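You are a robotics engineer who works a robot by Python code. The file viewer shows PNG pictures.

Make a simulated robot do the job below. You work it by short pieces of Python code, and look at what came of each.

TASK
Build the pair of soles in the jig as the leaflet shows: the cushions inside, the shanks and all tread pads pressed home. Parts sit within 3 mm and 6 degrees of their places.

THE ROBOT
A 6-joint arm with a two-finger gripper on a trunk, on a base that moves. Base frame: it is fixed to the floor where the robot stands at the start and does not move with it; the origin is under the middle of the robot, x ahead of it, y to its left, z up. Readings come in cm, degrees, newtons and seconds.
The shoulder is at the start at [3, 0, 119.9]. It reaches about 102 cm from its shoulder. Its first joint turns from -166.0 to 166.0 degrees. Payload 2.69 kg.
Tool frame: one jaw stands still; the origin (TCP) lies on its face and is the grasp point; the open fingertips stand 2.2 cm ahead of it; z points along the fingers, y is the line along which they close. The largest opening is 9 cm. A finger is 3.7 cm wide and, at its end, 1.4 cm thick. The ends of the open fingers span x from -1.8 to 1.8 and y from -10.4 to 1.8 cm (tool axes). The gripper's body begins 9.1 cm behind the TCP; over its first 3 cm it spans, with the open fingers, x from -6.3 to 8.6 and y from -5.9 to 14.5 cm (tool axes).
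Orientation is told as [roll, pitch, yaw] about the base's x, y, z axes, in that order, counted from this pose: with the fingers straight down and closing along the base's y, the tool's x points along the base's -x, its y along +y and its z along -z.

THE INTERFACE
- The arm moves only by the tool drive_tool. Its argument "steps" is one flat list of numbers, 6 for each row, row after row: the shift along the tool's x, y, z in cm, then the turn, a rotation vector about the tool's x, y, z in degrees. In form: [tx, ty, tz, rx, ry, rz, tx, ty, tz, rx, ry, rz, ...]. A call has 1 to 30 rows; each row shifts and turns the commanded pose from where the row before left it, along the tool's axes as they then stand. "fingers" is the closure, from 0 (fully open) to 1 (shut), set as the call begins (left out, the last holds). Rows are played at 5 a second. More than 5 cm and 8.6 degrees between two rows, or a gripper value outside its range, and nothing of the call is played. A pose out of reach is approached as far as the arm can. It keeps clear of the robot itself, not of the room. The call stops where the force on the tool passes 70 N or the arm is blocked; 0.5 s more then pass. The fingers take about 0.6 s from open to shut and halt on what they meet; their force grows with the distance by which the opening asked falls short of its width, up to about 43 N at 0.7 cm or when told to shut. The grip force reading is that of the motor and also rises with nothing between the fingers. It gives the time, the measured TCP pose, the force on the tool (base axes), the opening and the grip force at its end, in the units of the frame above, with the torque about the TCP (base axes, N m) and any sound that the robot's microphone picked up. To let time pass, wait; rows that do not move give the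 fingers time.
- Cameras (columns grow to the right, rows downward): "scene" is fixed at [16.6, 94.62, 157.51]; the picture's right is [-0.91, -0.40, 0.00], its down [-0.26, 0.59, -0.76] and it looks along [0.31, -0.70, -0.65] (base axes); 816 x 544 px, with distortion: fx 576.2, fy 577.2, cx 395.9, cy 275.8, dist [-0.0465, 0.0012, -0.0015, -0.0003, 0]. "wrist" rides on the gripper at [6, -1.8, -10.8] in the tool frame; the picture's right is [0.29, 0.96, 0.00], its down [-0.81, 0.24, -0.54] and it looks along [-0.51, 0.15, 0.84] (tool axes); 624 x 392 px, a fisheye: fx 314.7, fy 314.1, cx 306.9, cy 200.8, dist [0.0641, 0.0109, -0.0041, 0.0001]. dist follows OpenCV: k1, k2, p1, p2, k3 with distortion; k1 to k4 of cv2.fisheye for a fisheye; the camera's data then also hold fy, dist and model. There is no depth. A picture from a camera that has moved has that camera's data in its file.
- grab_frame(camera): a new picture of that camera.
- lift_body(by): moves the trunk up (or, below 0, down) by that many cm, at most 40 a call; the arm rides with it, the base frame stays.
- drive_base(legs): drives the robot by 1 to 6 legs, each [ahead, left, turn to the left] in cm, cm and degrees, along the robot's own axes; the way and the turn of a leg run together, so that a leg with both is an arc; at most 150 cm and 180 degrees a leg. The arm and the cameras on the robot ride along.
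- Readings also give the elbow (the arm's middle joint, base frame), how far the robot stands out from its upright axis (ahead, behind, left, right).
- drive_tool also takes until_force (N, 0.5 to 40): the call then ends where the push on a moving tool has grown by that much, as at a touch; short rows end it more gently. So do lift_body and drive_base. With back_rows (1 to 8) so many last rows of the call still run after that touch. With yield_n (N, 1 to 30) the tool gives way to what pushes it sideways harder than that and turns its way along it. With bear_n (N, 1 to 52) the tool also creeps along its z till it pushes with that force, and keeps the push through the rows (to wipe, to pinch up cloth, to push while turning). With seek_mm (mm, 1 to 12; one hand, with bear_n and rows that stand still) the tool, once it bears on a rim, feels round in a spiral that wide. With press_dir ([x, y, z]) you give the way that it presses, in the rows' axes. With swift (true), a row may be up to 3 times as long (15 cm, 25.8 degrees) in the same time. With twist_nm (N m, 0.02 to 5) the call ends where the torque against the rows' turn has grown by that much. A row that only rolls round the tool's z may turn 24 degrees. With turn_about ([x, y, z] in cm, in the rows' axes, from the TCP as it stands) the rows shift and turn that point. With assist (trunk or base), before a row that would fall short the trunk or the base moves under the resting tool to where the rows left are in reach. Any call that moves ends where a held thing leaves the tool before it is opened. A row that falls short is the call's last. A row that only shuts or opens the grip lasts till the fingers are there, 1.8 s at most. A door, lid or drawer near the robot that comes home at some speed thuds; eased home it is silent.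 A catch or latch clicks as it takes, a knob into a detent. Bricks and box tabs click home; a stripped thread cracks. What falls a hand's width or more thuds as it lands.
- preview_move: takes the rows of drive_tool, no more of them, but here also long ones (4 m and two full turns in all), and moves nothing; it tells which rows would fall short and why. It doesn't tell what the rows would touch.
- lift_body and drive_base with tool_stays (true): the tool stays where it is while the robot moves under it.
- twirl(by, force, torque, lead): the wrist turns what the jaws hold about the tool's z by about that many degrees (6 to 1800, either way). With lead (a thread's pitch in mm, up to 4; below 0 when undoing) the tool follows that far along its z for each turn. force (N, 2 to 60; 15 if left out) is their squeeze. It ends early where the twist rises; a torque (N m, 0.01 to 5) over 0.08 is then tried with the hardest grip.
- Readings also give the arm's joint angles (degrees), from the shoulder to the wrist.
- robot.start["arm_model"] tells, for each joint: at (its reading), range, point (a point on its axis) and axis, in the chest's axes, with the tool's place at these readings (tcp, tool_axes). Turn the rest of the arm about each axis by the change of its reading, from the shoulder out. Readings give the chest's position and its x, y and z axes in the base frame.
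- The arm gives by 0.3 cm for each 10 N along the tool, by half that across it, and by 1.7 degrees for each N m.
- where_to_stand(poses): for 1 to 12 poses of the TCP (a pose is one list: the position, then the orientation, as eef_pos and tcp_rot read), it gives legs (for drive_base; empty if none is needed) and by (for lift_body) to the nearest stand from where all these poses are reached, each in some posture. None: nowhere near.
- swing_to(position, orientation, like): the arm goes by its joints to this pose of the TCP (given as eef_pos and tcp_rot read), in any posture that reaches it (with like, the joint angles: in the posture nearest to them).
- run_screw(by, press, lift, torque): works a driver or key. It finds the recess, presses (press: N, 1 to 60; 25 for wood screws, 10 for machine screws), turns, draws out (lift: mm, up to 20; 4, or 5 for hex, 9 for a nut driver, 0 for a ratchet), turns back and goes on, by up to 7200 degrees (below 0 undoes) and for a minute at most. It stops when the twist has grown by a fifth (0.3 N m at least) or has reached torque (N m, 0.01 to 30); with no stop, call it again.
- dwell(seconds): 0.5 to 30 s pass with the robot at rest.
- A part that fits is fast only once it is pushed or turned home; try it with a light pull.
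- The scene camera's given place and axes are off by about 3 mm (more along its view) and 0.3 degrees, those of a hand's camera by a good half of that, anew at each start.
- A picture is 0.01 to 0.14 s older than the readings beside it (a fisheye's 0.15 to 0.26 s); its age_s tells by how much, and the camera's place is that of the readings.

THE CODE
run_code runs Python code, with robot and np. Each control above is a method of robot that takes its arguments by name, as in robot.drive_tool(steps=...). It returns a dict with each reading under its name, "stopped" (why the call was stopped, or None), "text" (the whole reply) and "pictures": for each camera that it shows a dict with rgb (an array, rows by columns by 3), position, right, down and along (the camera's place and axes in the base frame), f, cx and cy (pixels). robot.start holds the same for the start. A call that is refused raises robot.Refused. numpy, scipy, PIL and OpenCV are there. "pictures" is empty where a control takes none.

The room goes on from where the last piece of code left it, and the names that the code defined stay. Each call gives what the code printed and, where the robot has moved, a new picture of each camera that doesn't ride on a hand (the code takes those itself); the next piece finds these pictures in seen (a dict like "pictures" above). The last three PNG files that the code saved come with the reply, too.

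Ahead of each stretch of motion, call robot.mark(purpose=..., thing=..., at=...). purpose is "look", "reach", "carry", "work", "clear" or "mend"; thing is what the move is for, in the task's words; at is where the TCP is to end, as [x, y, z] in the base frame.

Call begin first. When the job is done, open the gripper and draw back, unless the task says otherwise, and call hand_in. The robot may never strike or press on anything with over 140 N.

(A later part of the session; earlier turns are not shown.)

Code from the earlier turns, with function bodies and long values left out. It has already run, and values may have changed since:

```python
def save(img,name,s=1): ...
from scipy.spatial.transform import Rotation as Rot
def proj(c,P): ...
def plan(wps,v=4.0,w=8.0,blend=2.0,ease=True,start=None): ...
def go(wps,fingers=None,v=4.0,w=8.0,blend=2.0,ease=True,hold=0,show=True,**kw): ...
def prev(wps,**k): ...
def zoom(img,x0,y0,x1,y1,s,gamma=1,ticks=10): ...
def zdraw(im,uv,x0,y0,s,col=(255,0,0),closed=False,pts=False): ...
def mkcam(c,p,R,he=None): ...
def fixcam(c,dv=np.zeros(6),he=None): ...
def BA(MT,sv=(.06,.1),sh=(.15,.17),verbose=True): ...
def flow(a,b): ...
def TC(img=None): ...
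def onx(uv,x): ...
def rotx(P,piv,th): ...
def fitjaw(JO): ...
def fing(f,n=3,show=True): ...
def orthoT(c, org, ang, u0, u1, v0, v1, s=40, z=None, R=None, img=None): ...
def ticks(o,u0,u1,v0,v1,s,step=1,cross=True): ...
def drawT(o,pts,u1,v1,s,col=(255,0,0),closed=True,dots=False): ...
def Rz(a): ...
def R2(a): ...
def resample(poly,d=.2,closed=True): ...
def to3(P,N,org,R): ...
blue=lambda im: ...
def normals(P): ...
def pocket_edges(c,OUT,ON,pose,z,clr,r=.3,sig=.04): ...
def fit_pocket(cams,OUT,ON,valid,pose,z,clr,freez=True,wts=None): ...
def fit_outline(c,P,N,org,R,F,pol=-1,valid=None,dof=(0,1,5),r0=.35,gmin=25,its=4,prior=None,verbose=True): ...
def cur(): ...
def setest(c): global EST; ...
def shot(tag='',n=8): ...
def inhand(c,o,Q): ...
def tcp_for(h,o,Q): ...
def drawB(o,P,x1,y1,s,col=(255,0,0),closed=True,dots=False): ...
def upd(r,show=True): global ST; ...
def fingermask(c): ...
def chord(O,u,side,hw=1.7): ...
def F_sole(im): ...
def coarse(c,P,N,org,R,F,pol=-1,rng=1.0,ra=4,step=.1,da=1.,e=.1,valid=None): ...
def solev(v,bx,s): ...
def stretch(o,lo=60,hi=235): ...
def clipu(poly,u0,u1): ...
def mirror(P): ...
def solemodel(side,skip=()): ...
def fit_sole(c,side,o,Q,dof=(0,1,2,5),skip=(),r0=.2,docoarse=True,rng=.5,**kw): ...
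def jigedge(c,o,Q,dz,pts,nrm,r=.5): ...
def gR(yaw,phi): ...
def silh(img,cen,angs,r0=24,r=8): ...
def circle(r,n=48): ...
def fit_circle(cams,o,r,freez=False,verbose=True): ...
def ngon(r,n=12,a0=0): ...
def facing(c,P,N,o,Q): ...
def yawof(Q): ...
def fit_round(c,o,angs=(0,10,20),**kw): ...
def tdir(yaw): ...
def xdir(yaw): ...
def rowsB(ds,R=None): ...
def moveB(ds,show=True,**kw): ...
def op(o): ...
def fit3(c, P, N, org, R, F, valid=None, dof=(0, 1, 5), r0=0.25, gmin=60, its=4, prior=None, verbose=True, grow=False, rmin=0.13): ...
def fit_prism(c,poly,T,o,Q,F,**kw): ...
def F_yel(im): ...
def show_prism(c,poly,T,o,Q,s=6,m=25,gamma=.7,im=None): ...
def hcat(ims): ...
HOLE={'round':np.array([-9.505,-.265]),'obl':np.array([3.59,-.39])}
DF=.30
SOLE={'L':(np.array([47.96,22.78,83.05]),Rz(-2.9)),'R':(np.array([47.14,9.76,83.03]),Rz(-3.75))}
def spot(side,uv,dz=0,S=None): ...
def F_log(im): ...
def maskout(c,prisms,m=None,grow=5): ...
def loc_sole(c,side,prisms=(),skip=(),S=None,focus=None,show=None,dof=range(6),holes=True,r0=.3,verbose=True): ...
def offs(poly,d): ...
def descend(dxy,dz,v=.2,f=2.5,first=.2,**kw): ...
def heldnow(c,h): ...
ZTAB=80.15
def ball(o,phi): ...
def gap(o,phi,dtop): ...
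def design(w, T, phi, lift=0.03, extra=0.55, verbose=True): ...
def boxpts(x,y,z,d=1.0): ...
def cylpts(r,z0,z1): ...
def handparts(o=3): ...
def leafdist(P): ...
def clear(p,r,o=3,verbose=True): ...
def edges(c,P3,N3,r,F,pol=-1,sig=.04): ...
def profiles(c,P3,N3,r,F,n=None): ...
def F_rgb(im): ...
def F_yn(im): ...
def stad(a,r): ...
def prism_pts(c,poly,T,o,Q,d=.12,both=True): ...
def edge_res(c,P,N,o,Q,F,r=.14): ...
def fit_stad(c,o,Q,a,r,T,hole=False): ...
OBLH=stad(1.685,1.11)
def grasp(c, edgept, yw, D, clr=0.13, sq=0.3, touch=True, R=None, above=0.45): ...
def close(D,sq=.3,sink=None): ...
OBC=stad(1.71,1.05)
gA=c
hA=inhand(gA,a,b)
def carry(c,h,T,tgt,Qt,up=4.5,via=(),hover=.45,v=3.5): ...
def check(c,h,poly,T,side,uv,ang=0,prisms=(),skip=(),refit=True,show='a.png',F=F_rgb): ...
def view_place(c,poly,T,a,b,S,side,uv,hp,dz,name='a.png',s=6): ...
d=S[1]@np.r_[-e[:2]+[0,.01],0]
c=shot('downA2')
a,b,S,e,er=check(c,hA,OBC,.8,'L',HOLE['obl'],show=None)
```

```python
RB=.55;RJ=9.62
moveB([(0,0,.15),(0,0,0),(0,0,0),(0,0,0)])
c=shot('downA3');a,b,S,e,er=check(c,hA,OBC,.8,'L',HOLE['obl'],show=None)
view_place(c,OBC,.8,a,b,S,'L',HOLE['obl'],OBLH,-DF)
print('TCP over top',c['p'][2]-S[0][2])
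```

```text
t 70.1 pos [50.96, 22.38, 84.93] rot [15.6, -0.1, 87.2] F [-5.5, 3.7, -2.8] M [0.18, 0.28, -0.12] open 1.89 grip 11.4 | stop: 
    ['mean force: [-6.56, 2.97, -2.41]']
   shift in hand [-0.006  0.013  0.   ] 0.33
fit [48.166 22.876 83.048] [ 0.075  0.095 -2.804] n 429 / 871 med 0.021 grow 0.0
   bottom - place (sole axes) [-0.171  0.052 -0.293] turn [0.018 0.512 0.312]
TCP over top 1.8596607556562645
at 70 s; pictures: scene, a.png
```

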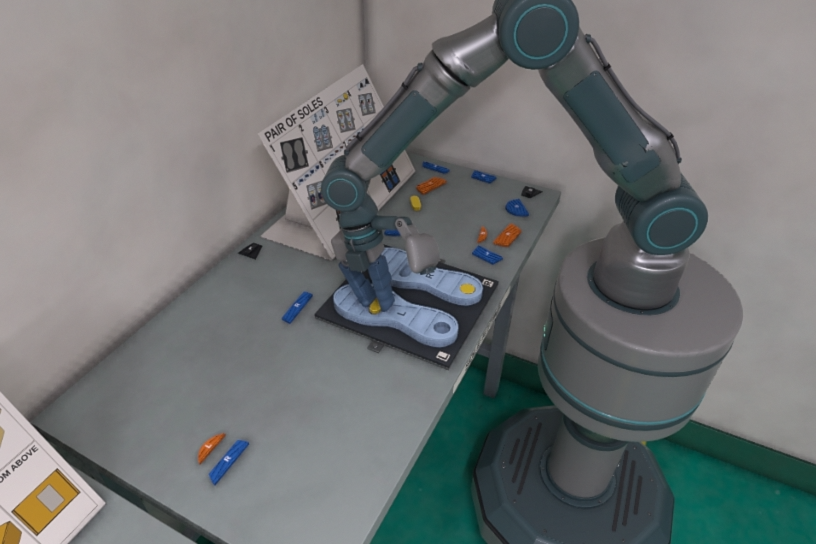

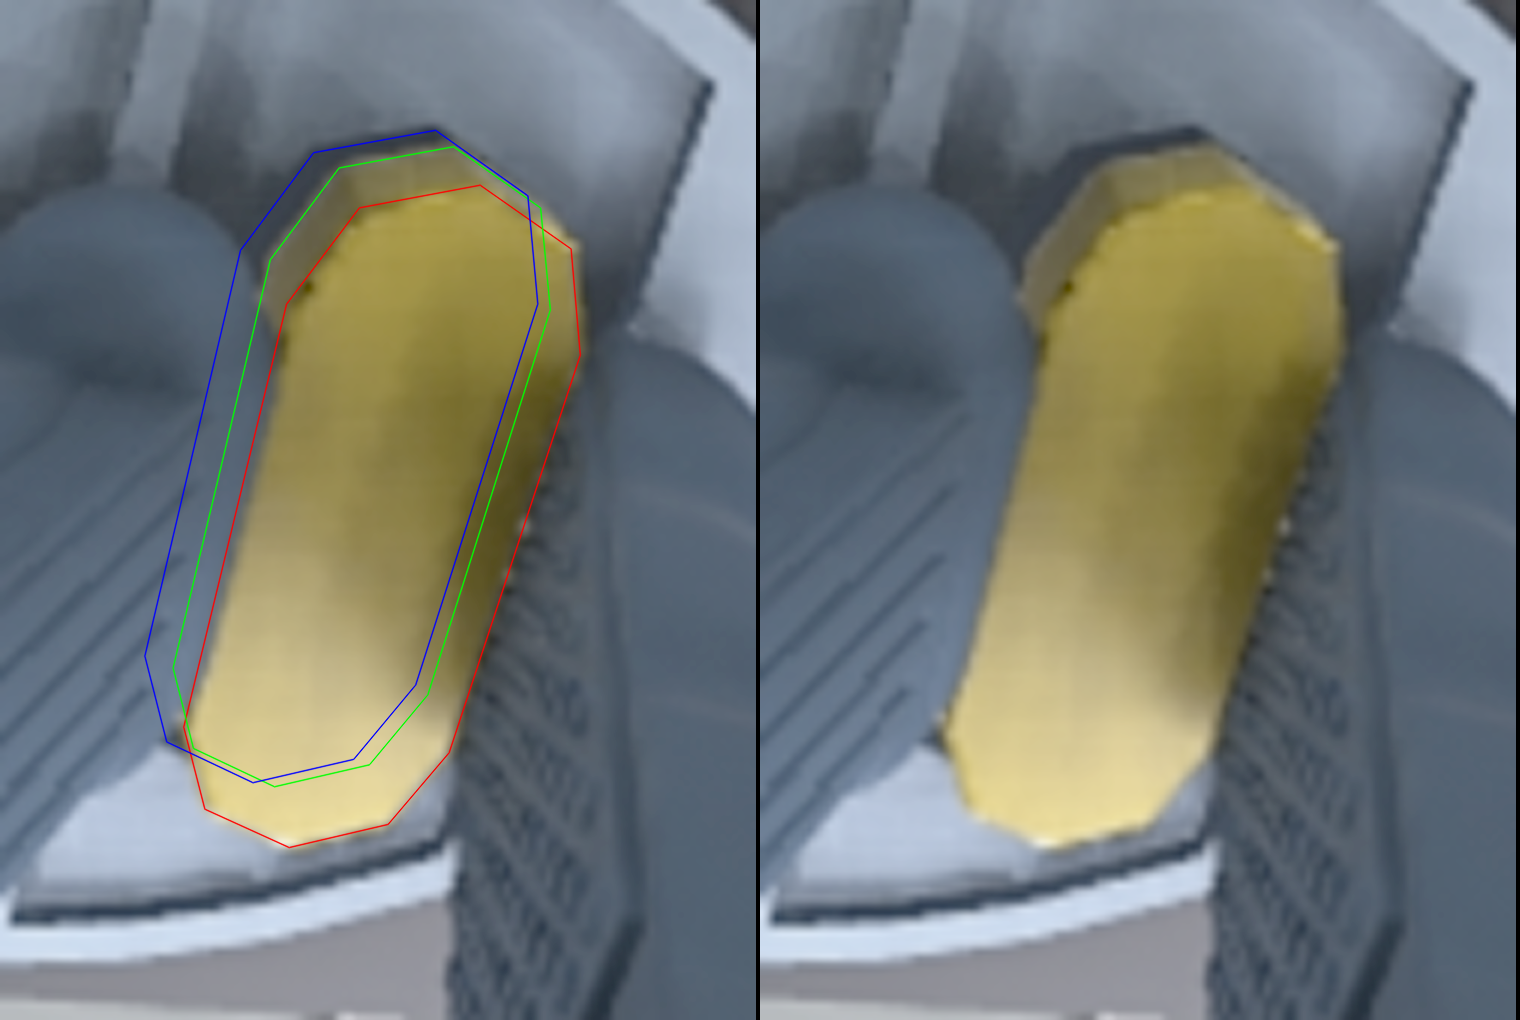

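```python
robot.mark(purpose='mend',thing='oblong cushion',at=[51,22.4,85.0])
moveB([-d,(0,0,0),(0,0,0),(0,0,0),(0,0,0)],fingers=op(1.3))
c=shot('downA4');a,b,S,e,er=check(c,hA,OBC,.8,'L',HOLE['obl'],show=None)
view_place(c,OBC,.8,a,b,S,'L',HOLE['obl'],OBLH,-DF)
print('TCP over top',c['p'][2]-S[0][2])
```

```text
t 71.2 pos [50.88, 22.32, 85.11] rot [15.1, 0.2, 87.3] F [-3.0, 1.0, -0.7] M [0.01, 0.1, 0.05] open 1.85 grip 33.2 | stop: 
    ['mean force: [-2.69, 0.7, -1.35]']
   shift in hand [-0.016  0.015 -0.   ] 0.28
fit [48.043 22.856 83.209] [ 0.859  0.399 -2.787] n 439 / 871 med 0.023 grow 0.0
   bottom - place (sole axes) [-0.168  0.027 -0.238] turn [-1.036 -0.22   0.385]
TCP over top 1.8868115988262844
at 71 s; pictures: scene, a.png
```

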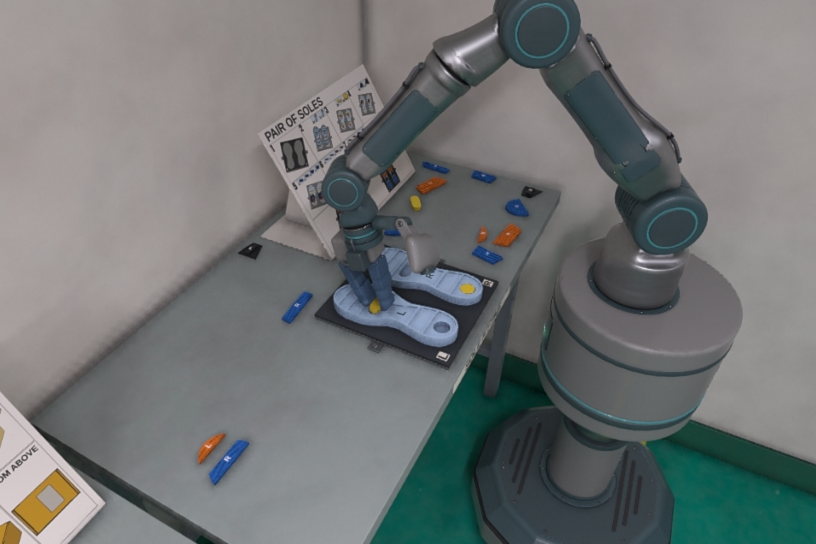

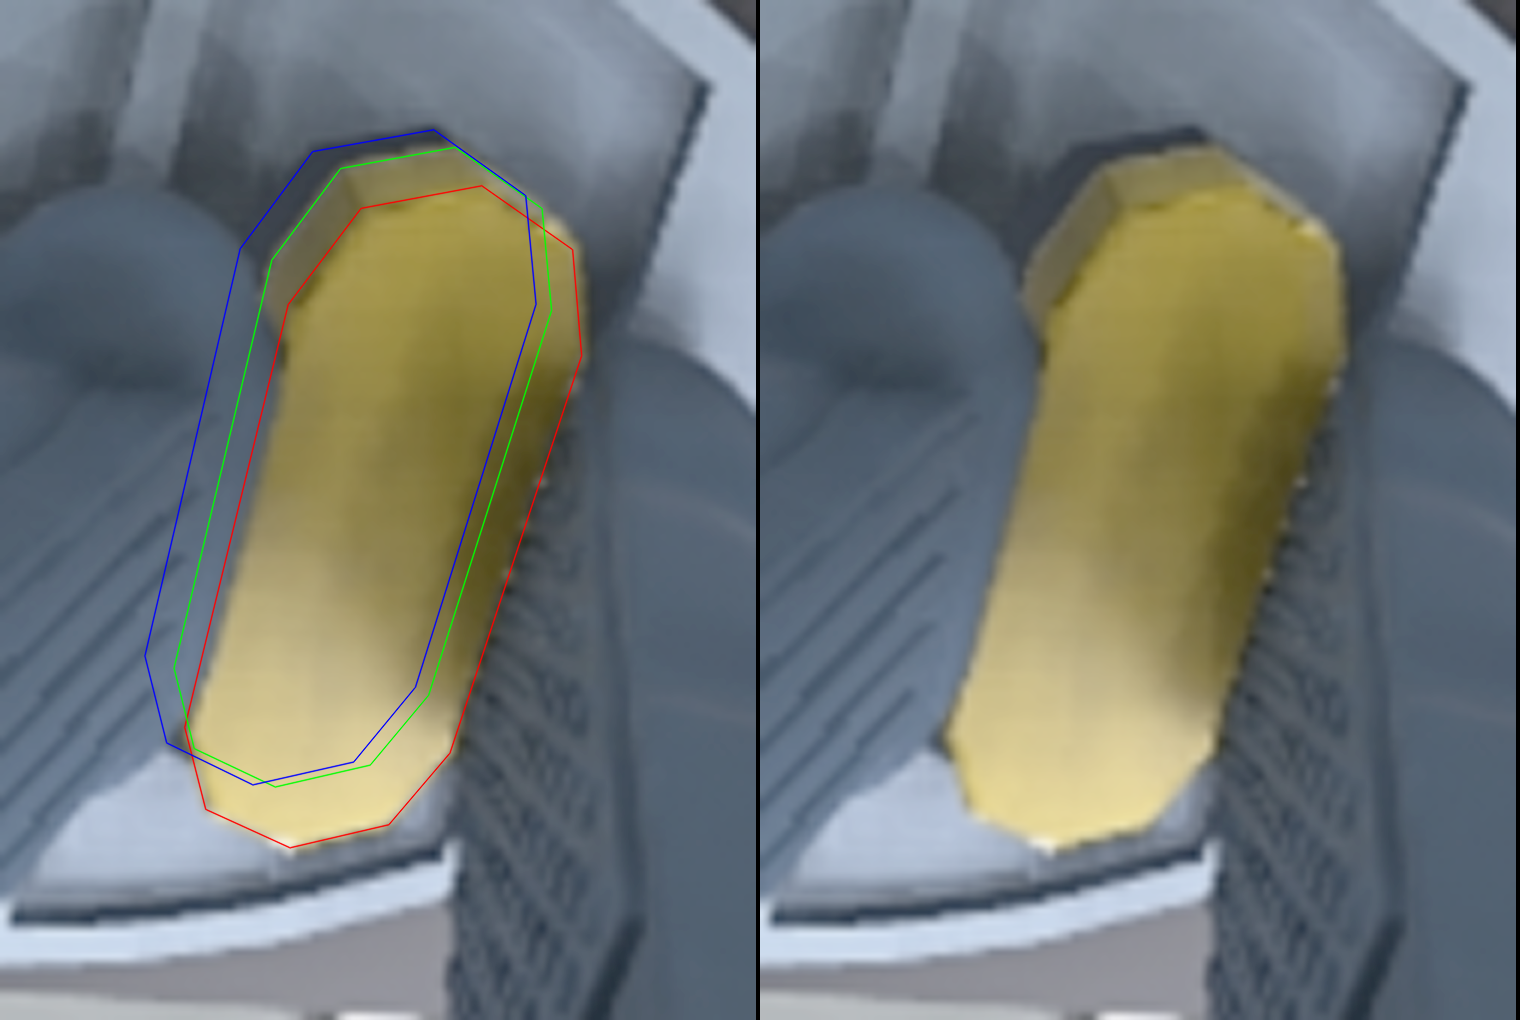

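```python
moveB([(-.15,.03,0),(0,0,0),(0,0,0),(0,0,0)])
c=shot('downA5');a,b,S,e,er=check(c,hA,OBC,.8,'L',HOLE['obl'],show=None)
print('TCP over top',c['p'][2]-S[0][2])
view_place(c,OBC,.8,a,b,S,'L',HOLE['obl'],OBLH,-DF)
```

```text
t 72.1 pos [50.89, 22.36, 85.14] rot [15.0, 0.2, 87.3] F [0.1, 0.3, -0.4] M [-0.06, 0.01, -0.03] open 1.89 grip 32.9 | stop: 
    ['mean force: [-0.28, -0.01, -0.1]']
   shift in hand [-0.014  0.02  -0.   ] 0.46
fit [48.066 22.904 82.975] [-0.318 -0.145 -2.806] n 428 / 871 med 0.022 grow 0.0
   bottom - place (sole axes) [-0.184 -0.014 -0.019] turn [0.1   0.177 0.508]
TCP over top 2.144387620693479
at 72 s; pictures: scene, a.png
```

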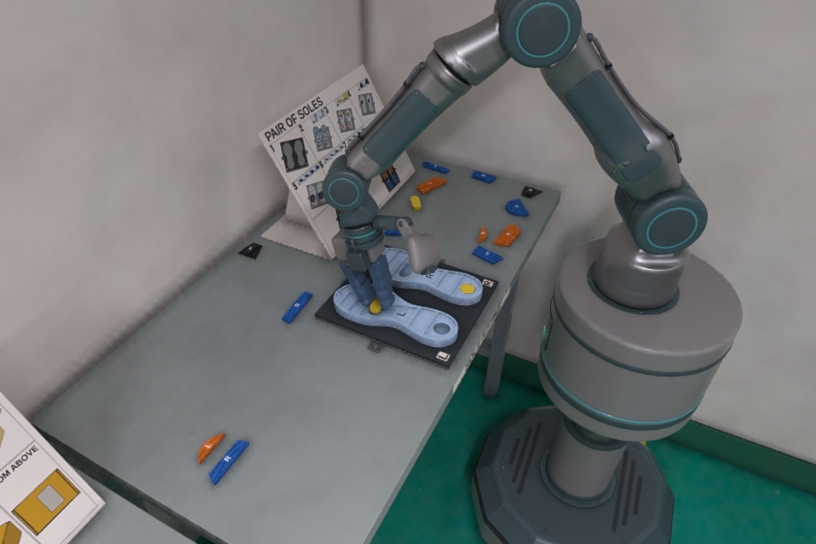

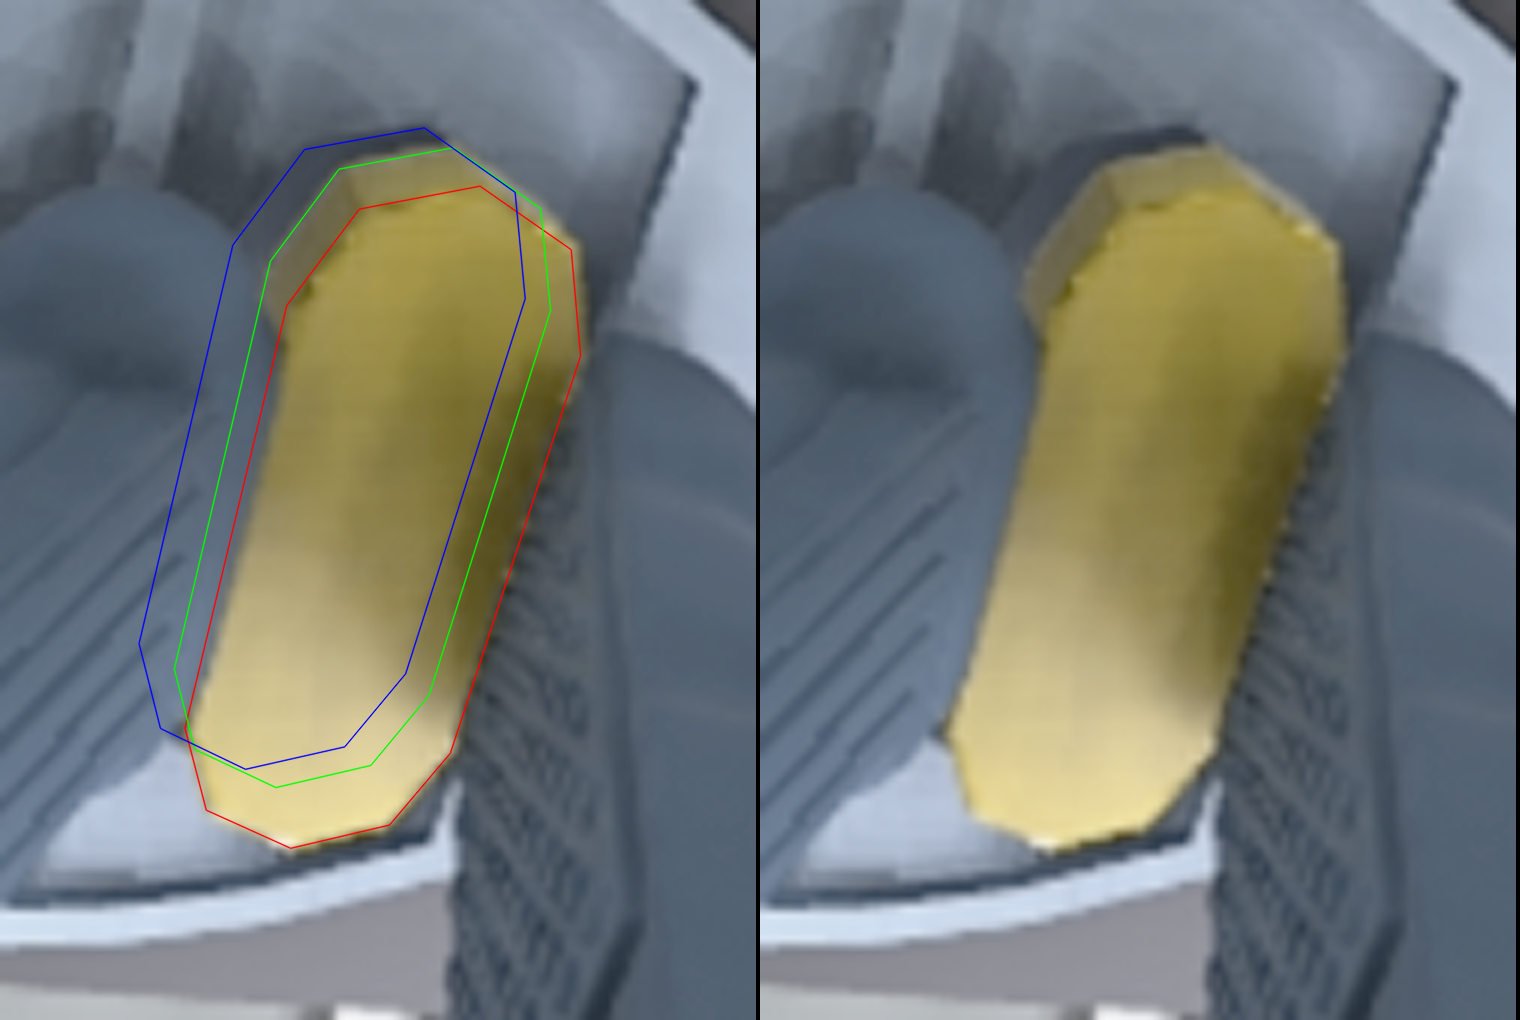

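```python
robot.mark(purpose='carry',thing='oblong cushion',at=[51.05,22.4,85.05])
def nudge(c,a,b,S,e,er,want,T,ang=0,hold=3,tilt=False,show=True,**kw):
    # move so that the part's bottom centre comes to 'want' (sole axes), and its yaw error to zero
    setest(c);p,R=cur();cen=a-b[:,2]*T
    dR=S[1]@Rz(ang)@b.T if tilt else Rz(-er[2])
    p2=cen+S[1]@(np.array(want)-e)+dR@(p-cen);R2_=dR@R
    rows=plan([(p2,R2_)],v=1.0,ease=False);rows=np.vstack([rows,np.zeros((hold,6))])
    return upd(robot.drive_tool(steps=[float(x) for x in rows.ravel()],**kw),show)
nudge(c,a,b,S,e,er,(-.02,.02,-.07),.8)
c=shot('downA6');a,b,S,e,er=check(c,hA,OBC,.8,'L',HOLE['obl'],show=None)
print('TCP over top',c['p'][2]-S[0][2])
view_place(c,OBC,.8,a,b,S,'L',HOLE['obl'],OBLH,-DF)
```

```text
t 73.0 pos [51.03, 22.31, 85.09] rot [15.0, 0.2, 86.6] F [0.0, 0.2, -0.7] M [0.02, 0.01, 0.04] open 1.89 grip 33.0 | stop: 
    ['mean force: [-0.01, 0.05, 0.05]']
   shift in hand [-0.012  0.015 -0.   ] 0.33
fit [48.105 22.942 82.914] [-0.189 -0.215 -2.89 ] n 428 / 871 med 0.021 grow 0.0
   bottom - place (sole axes) [-0.028 -0.011 -0.064] turn [-0.031  0.288 -0.137]
TCP over top 2.1033629250234043
at 73 s; pictures: scene, a.png
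```

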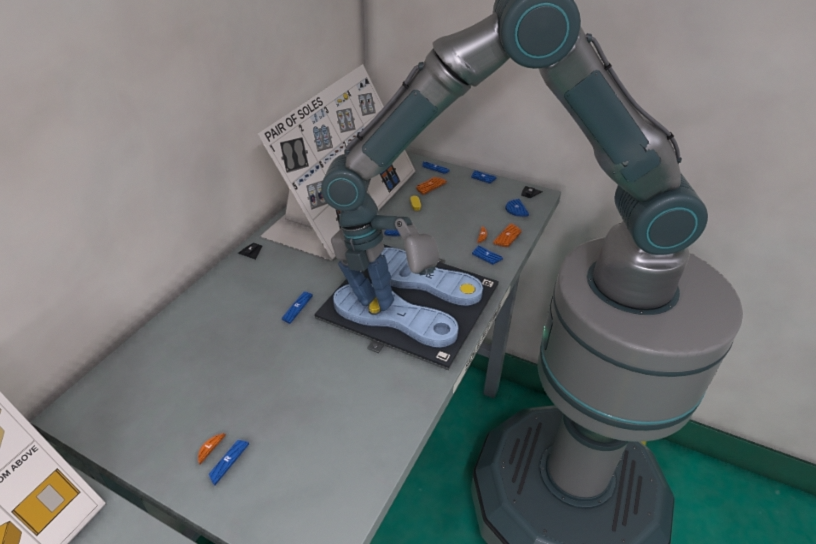

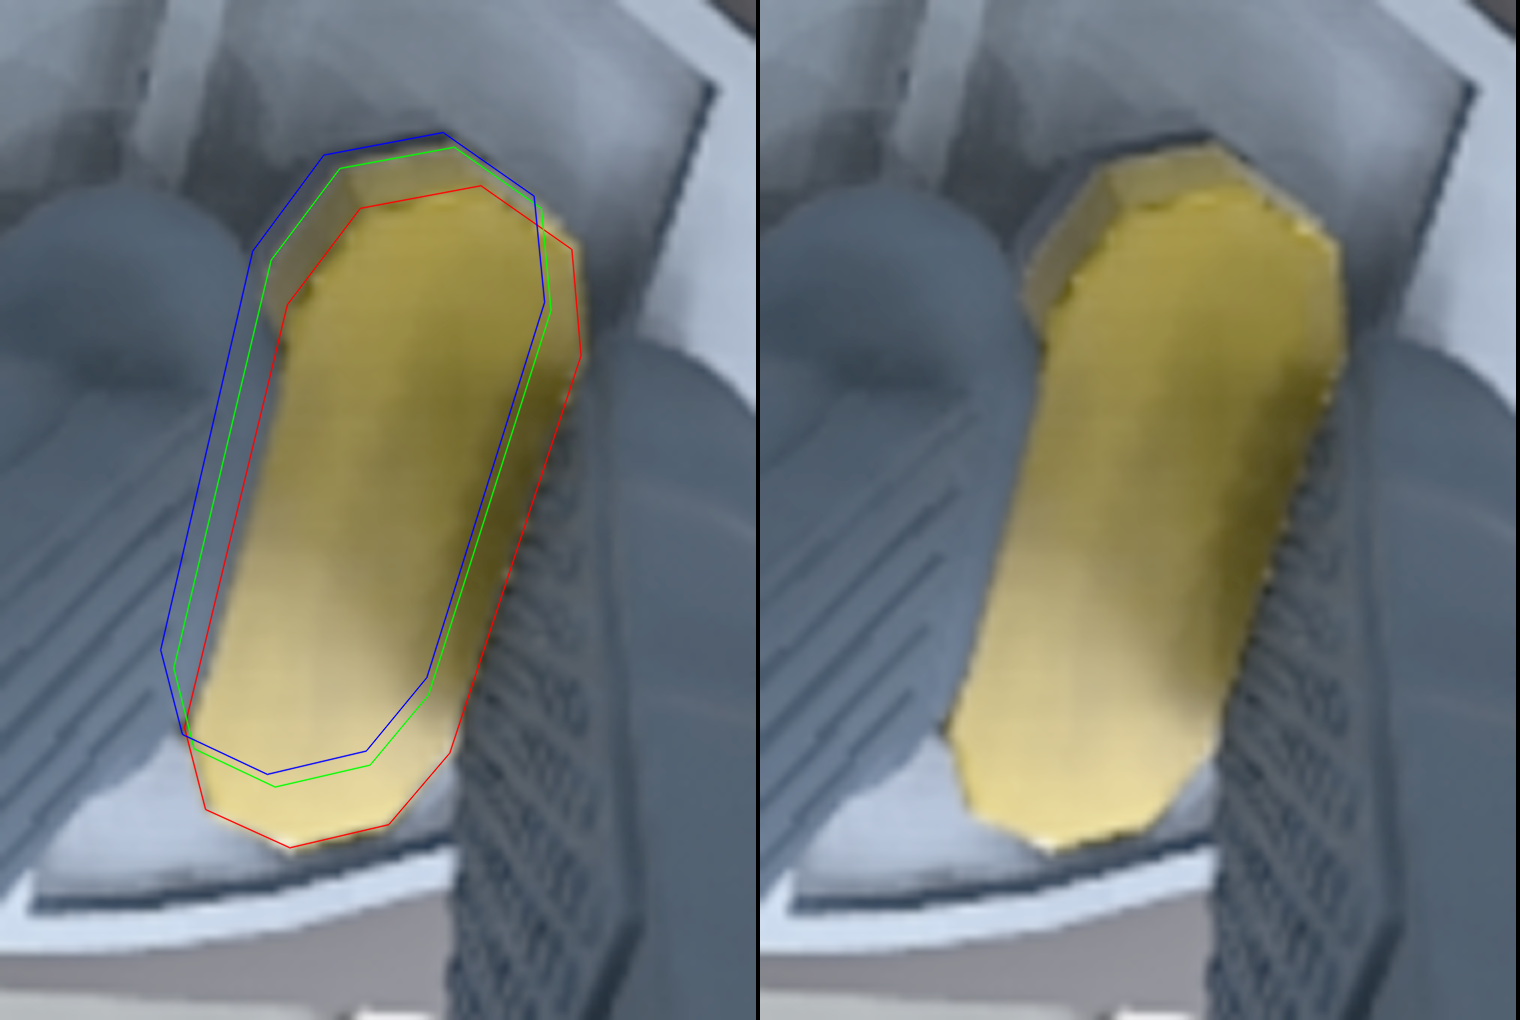

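```python
moveB([(0.0,.035,0),(0,0,0)],show=False)
robot.mark(purpose='clear',thing='oblong cushion',at=[51.05,22.4,87])
moveB([(0,0,0),(0,0,.05),(0,0,.15),(0,0,0),(0,0,0)],fingers=op(2.4))
c=shot('relA');save(zoom(c['rgb'],200,70,370,260,6,.6,0),'a.png')
```

```text
t 75.1 pos [50.9, 22.41, 85.17] rot [15.6, 0.1, 86.8] F [-6.3, 1.9, 0.5] M [0.06, 0.14, 0.01] open 2.26 grip 0.1 | stop: 
    ['mean force: [-5.92, 1.94, -0.33]']
at 75 s; pictures: scene, a.png
```

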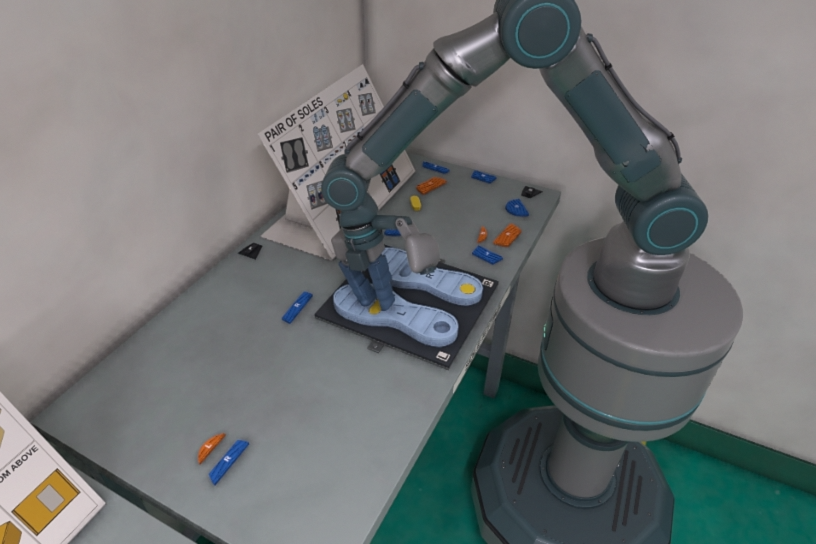

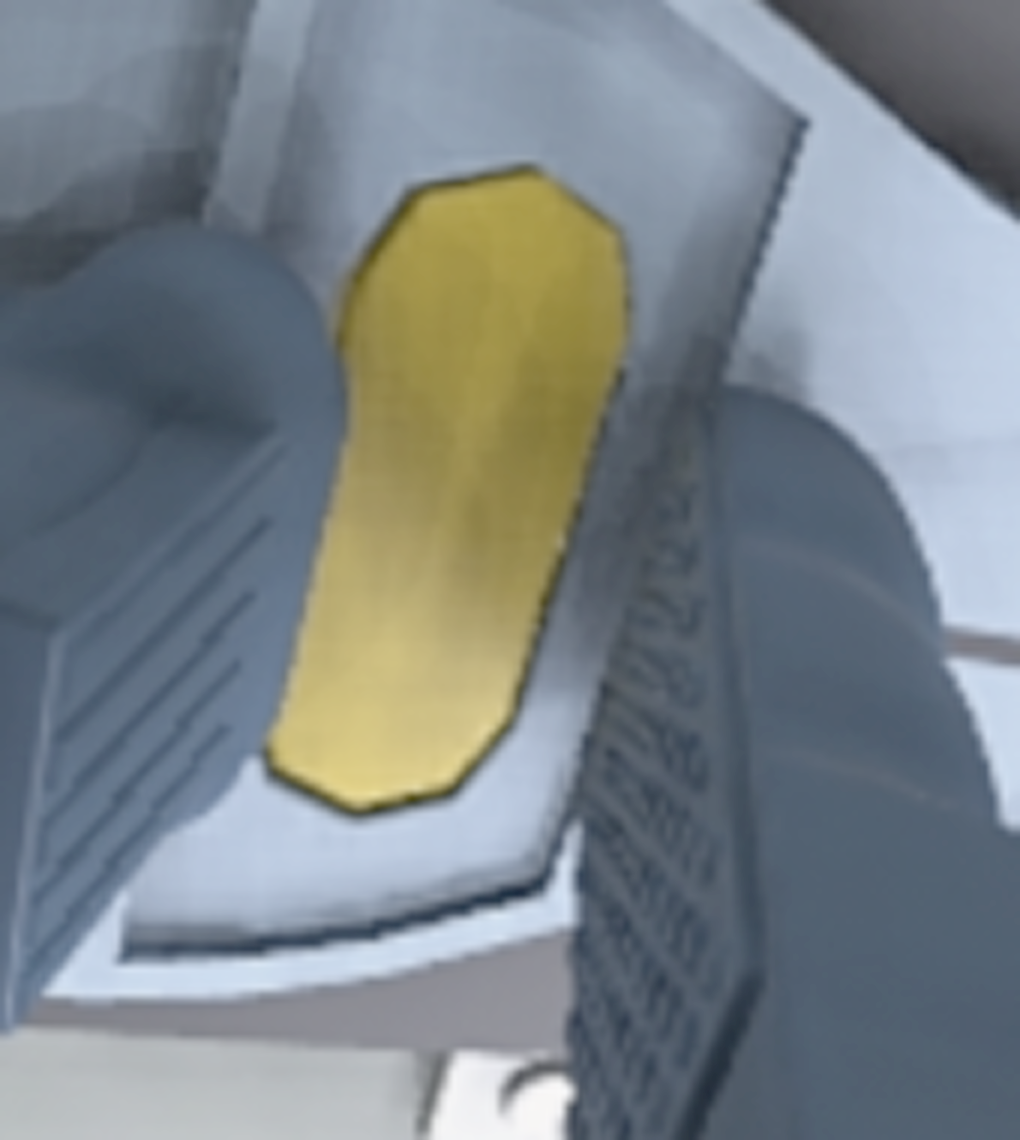

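```python
moveB([(0,0,0),(0,0,0),(0,0,.2),(0,0,1.2),(0,0,1.6)],fingers=op(1.85))
D=design(2.11,.8,15,.12);yw=121.7;R=gR(yw,15);g=np.array([59.75,-16.2,0])+tdir(yw)*(1.05+.13-D['hf'])
clear([*g[:2],82.3],R)
robot.mark(purpose='reach',thing='oblong cushion',at=[*g[:2],82.3])
wp=[([g[0]-1,g[1]+3,87.5],R),([*g[:2],84.4],R)];prev(wp)
go(wp,fingers=op(D['pre']),hold=3)
c=shot('hoverB');save(c['rgb'],'a.png',2)
oB,QB=fit_prism(c,OBC,.8,[59.75,-16.2,80.95],Rz(31.7),F_rgb(c['rgb']),r0=.3)
save(show_prism(c,OBC,.8,oB,QB,m=15),'b.png')
```

```text
t 76.7 pos [51.08, 22.42, 88.27] rot [15.0, -0.2, 86.9] F [-1.2, 0.7, 0.5] M [0.0, 0.01, -0.01] open 1.78 grip 0.2 | stop: 
{'w': 2.11, 'T': 0.8, 'phi': 15.0, 'o': 2.05, 'pre': 2.6, 'H': 2.19, 'Hpre': 2.32, 'hf': 0.37, 'tip': 0.23, 'ballb': 0.12}
clear: leaflet 2.4 (mov), back 19.4 (cam), right 19.3 (block) ik [  14.   42.    0.   96.  -13.   53. -126.] 0.0
12 every row is in reach
t 80.4 pos [58.74, -16.61, 84.47] rot [15.1, 0.3, 121.6] F [0.4, 0.1, -1.1] M [0.0, -0.01, 0.01] open 2.61 grip 0.2 | stop: 
    ['mean force: [0.09, -0.17, 0.14]']
fit [ 59.747 -15.952  80.95 ] [ 0.    0.   31.73] n 83 / 91 med 0.014 grow 0.0
at 80 s; pictures: scene, a.png, b.png
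```

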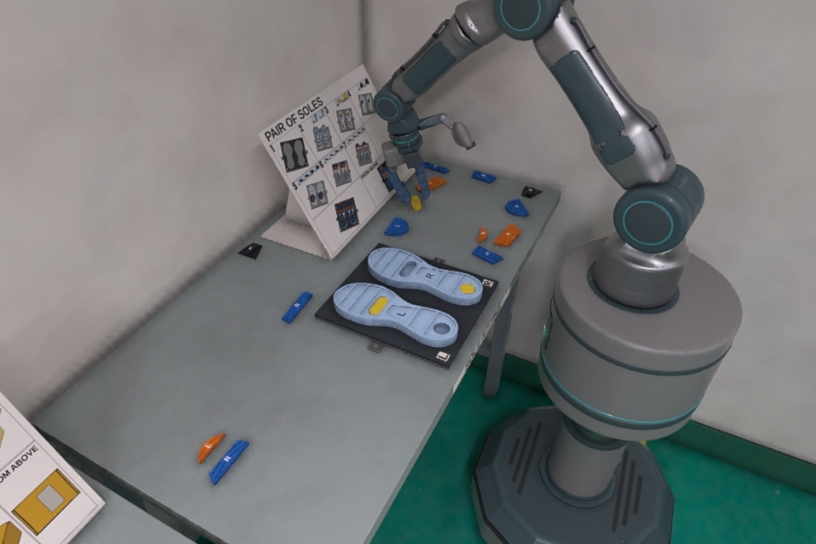

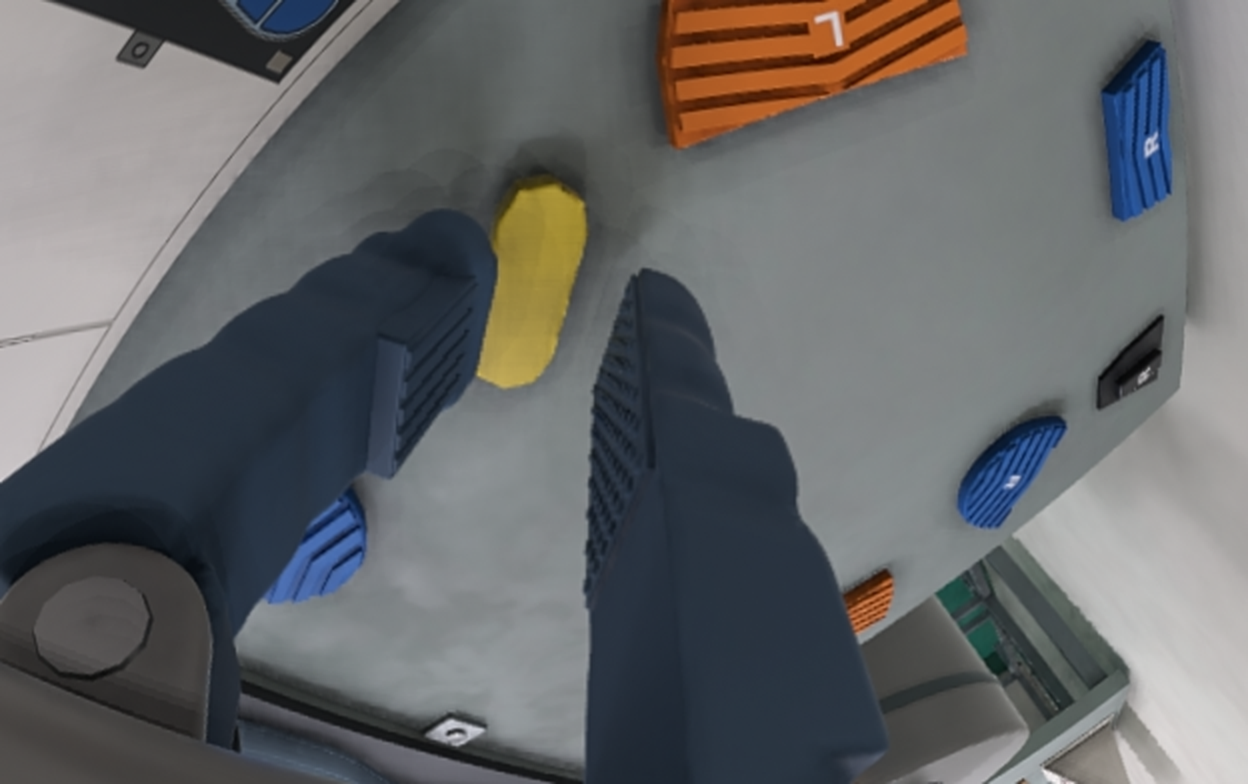

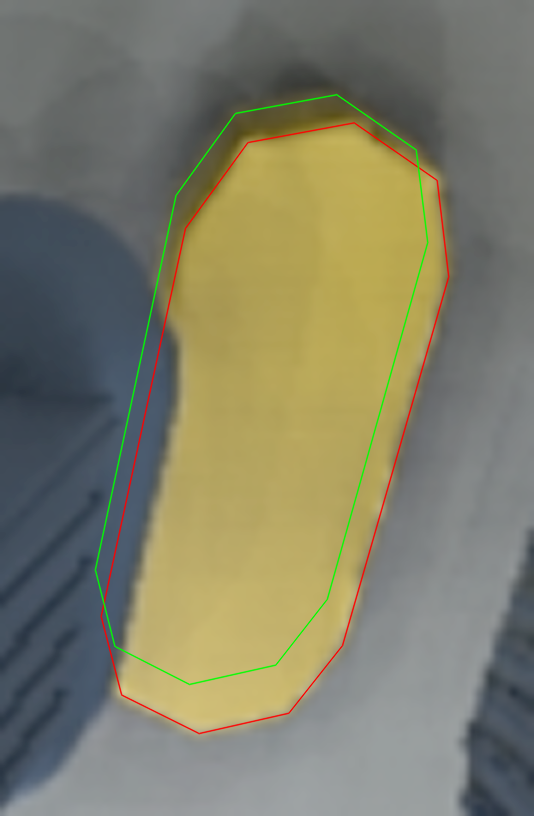

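```python
yw=yawof(QB)+90
r=grasp(c,oB+tdir(yw)*1.05,yw,D)
if r['stopped'] and abs(r['eef_pos'][2]-D['Hpre']-ZTAB)<.3:
    close(D,sq=.38);c=shot('gripB');gB=c
    a,b=fit_prism(c,OBC,.8,np.r_[oB[:2],c['p'][2]-2.12+.8]+tdir(yw)*.12,QB,F_rgb(c['rgb']),r0=.25)
    fit_prism(c,OBC,.8,a,b,F_rgb(c['rgb']),r0=.15,dof=(0,1,2,5))
    hB=inhand(c,a,b);save(show_prism(c,OBC,.8,a,b,m=15),'b.png')
    robot.mark(purpose='carry',thing='oblong cushion',at=[50.1,9.9,85.1])
    carry(gB,hB,.8,spot('R',HOLE['obl']),SOLE['R'][1],hover=.3)
    c=shot('overB');a,b,S,e,er=check(c,hB,OBC,.8,'R',HOLE['obl'],skip=('round',))
    print('TCP over top',c['p'][2]-S[0][2])
```

```text
t 82.5 pos [59.18, -16.38, 82.55] rot [14.8, -0.1, 121.6] F [0.5, 0.0, 2.5] M [0.0, -0.09, 0.0] open 2.61 grip 0.1 | stop: stopped in row 7: the force on the tool changed by as much as was aske
   touch at table + 80.23 (should be 80.15 )
t 83.9 pos [59.18, -16.36, 82.5] rot [15.1, -0.2, 121.6] F [-2.3, -0.2, 3.8] M [-0.05, 0.01, 0.01] open 1.85 grip 12.2 | stop: 
    ['mean force: [-1.68, -0.34, 3.15]']
fit [ 59.83  -16.241  81.128] [ 0.     0.    31.516] n 49 / 91 med 0.017 grow -0.0
fit [ 59.808 -16.233  81.089] [ 0.     0.    31.612] n 49 / 91 med 0.014 grow -0.0
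11 every row is in reach
t 87.8 pos [50.18, 10.12, 85.27] rot [15.1, -0.1, 86.3] F [-0.3, -1.0, -0.7] M [0.03, 0.04, 0.04] open 1.85 grip 12.1 | stop: 
    ['mean force: [0.03, 0.03, 0.01]']
   shift in hand [-0.004 -0.011  0.   ] 0.47
fit [47.344  9.716 82.881] [ 0.05   0.022 -3.914] n 427 / 835 med 0.021 grow 0.0
   bottom - place (sole axes) [-0.232 -0.015  0.304] turn [-0.122 -0.04   0.713]
TCP over top 2.4226293583863736
at 88 s; pictures: scene, b.png, a.png
```

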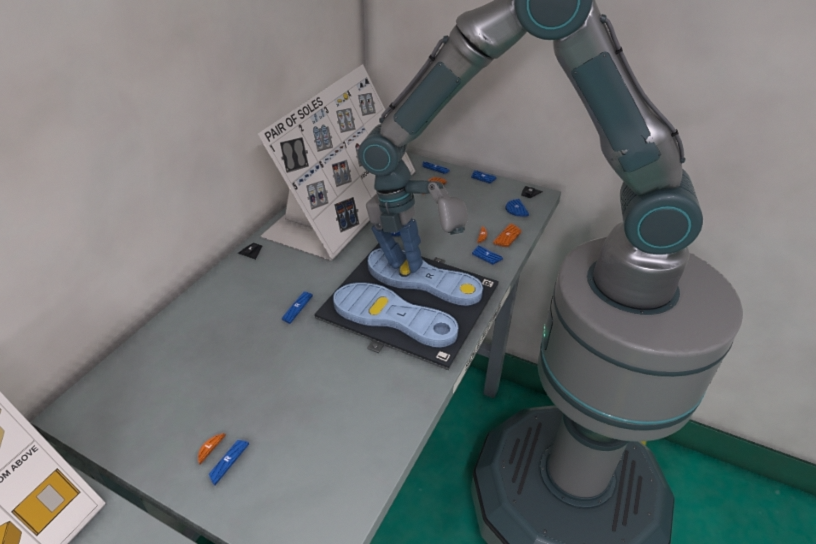

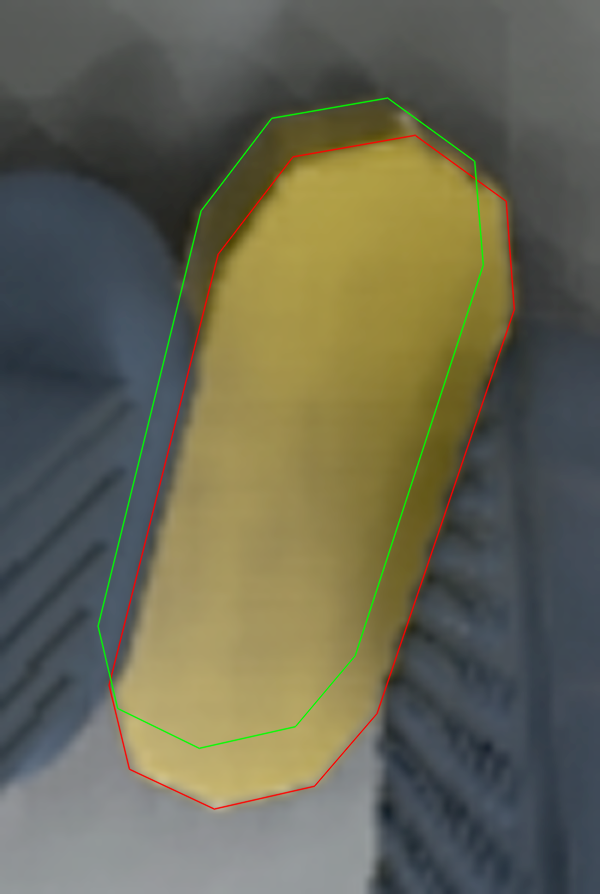

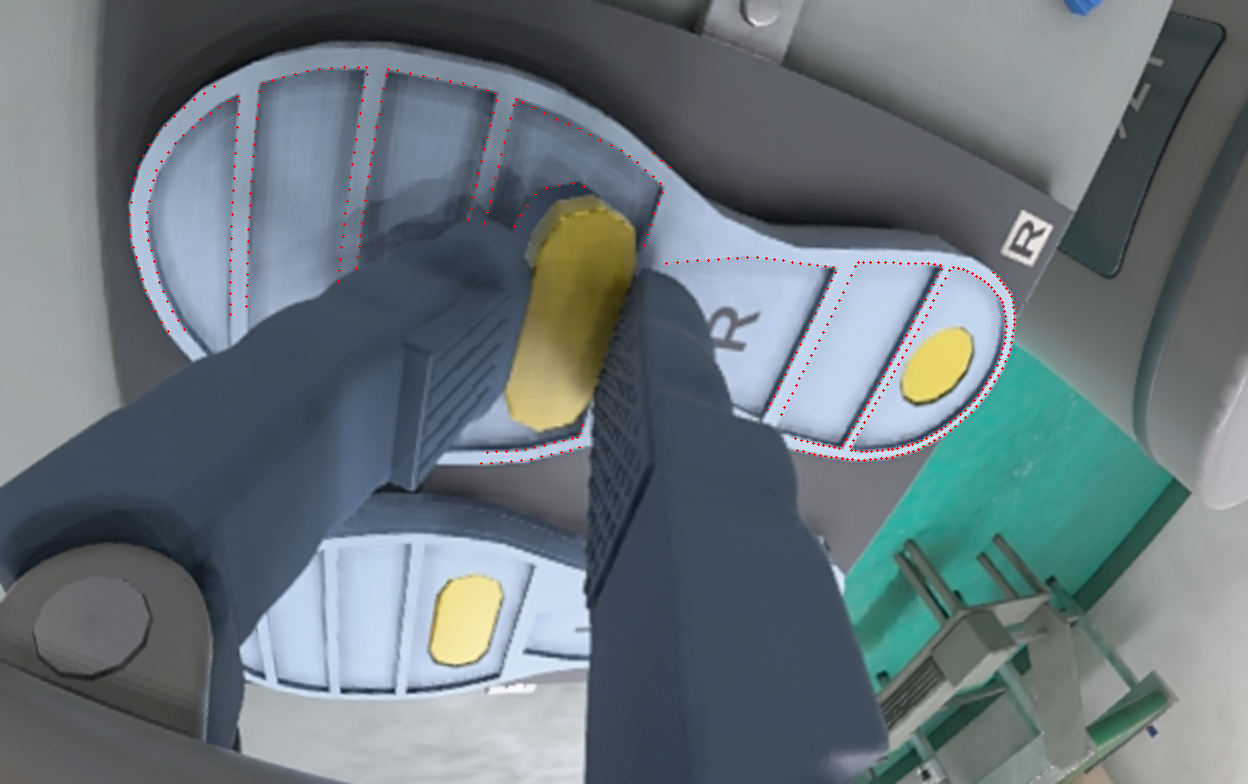

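```python
er[2]=.5
nudge(c,a,b,S,e,er,(-.015,.02,.05),.8)
c=shot('downB');a,b,S,e,er=check(c,hB,OBC,.8,'R',HOLE['obl'],skip=('round',),show=None)
print('TCP over top',c['p'][2]-S[0][2])
view_place(c,OBC,.8,a,b,S,'R',HOLE['obl'],OBLH,-DF)
```

```text
t 88.7 pos [50.34, 10.1, 85.0] rot [15.3, -0.1, 85.9] F [0.0, -0.3, 0.9] M [-0.01, -0.04, 0.0] open 1.85 grip 12.1 | stop: 
    ['mean force: [0.18, 0.02, -0.15]']
   shift in hand [-0.008 -0.013 -0.   ] 0.12
fit [47.247  9.706 82.958] [ 0.007  0.08  -3.872] n 418 / 835 med 0.02 grow 0.0
   bottom - place (sole axes) [ 0.056 -0.008 -0.016] turn [-0.151  0.092 -0.162]
TCP over top 2.1003303863149796
at 89 s; pictures: scene, a.png
```

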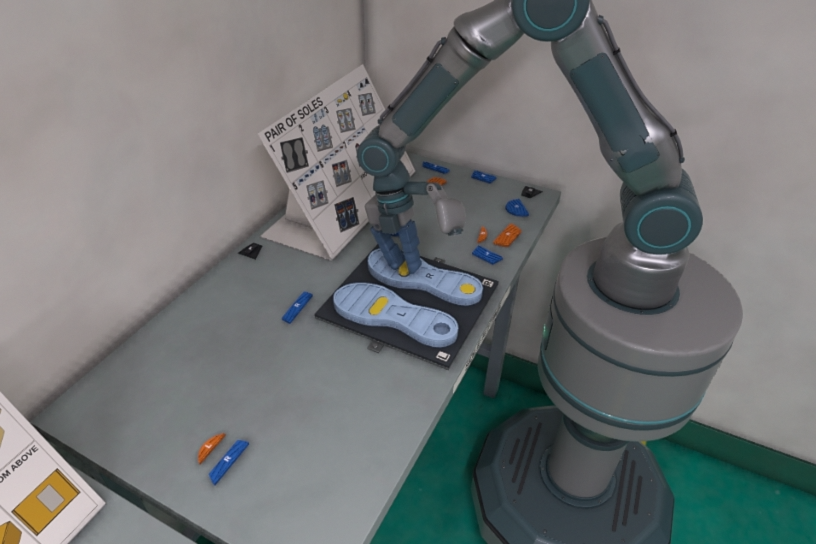

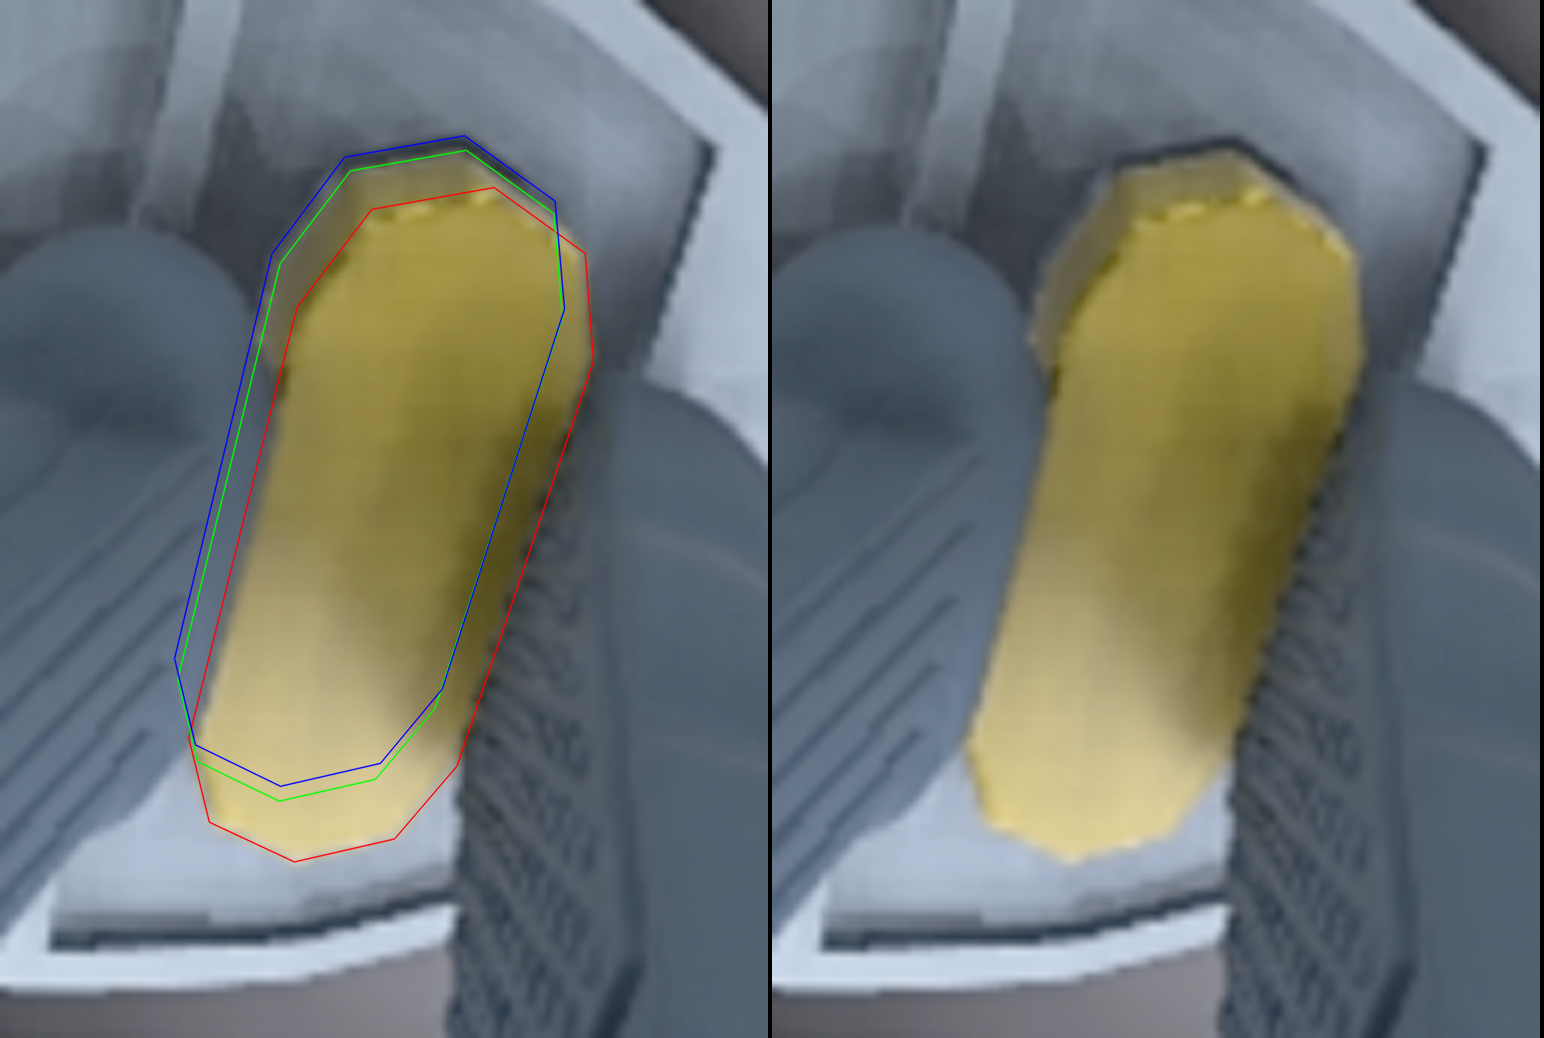

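```python
moveB([S[1]@[-.075,.025,.06],(0,0,0),(0,0,0)],show=False)
robot.mark(purpose='clear',thing='oblong cushion',at=[50.3,10.1,88])
moveB([(0,0,0),(0,0,.05),(0,0,.25),(0,0,0),(0,0,0)],fingers=op(2.15))
c=shot('relB');save(zoom(c['rgb'],200,70,370,260,5,.6,0),'a.png')
```

```text
t 90.6 pos [50.23, 10.31, 85.49] rot [15.3, -0.1, 85.9] F [0.2, -0.6, -0.5] M [0.03, -0.01, -0.02] open 2.15 grip 0.1 | stop: 
    ['mean force: [0.18, -0.3, 0.04]']
at 91 s; pictures: scene, a.png
```

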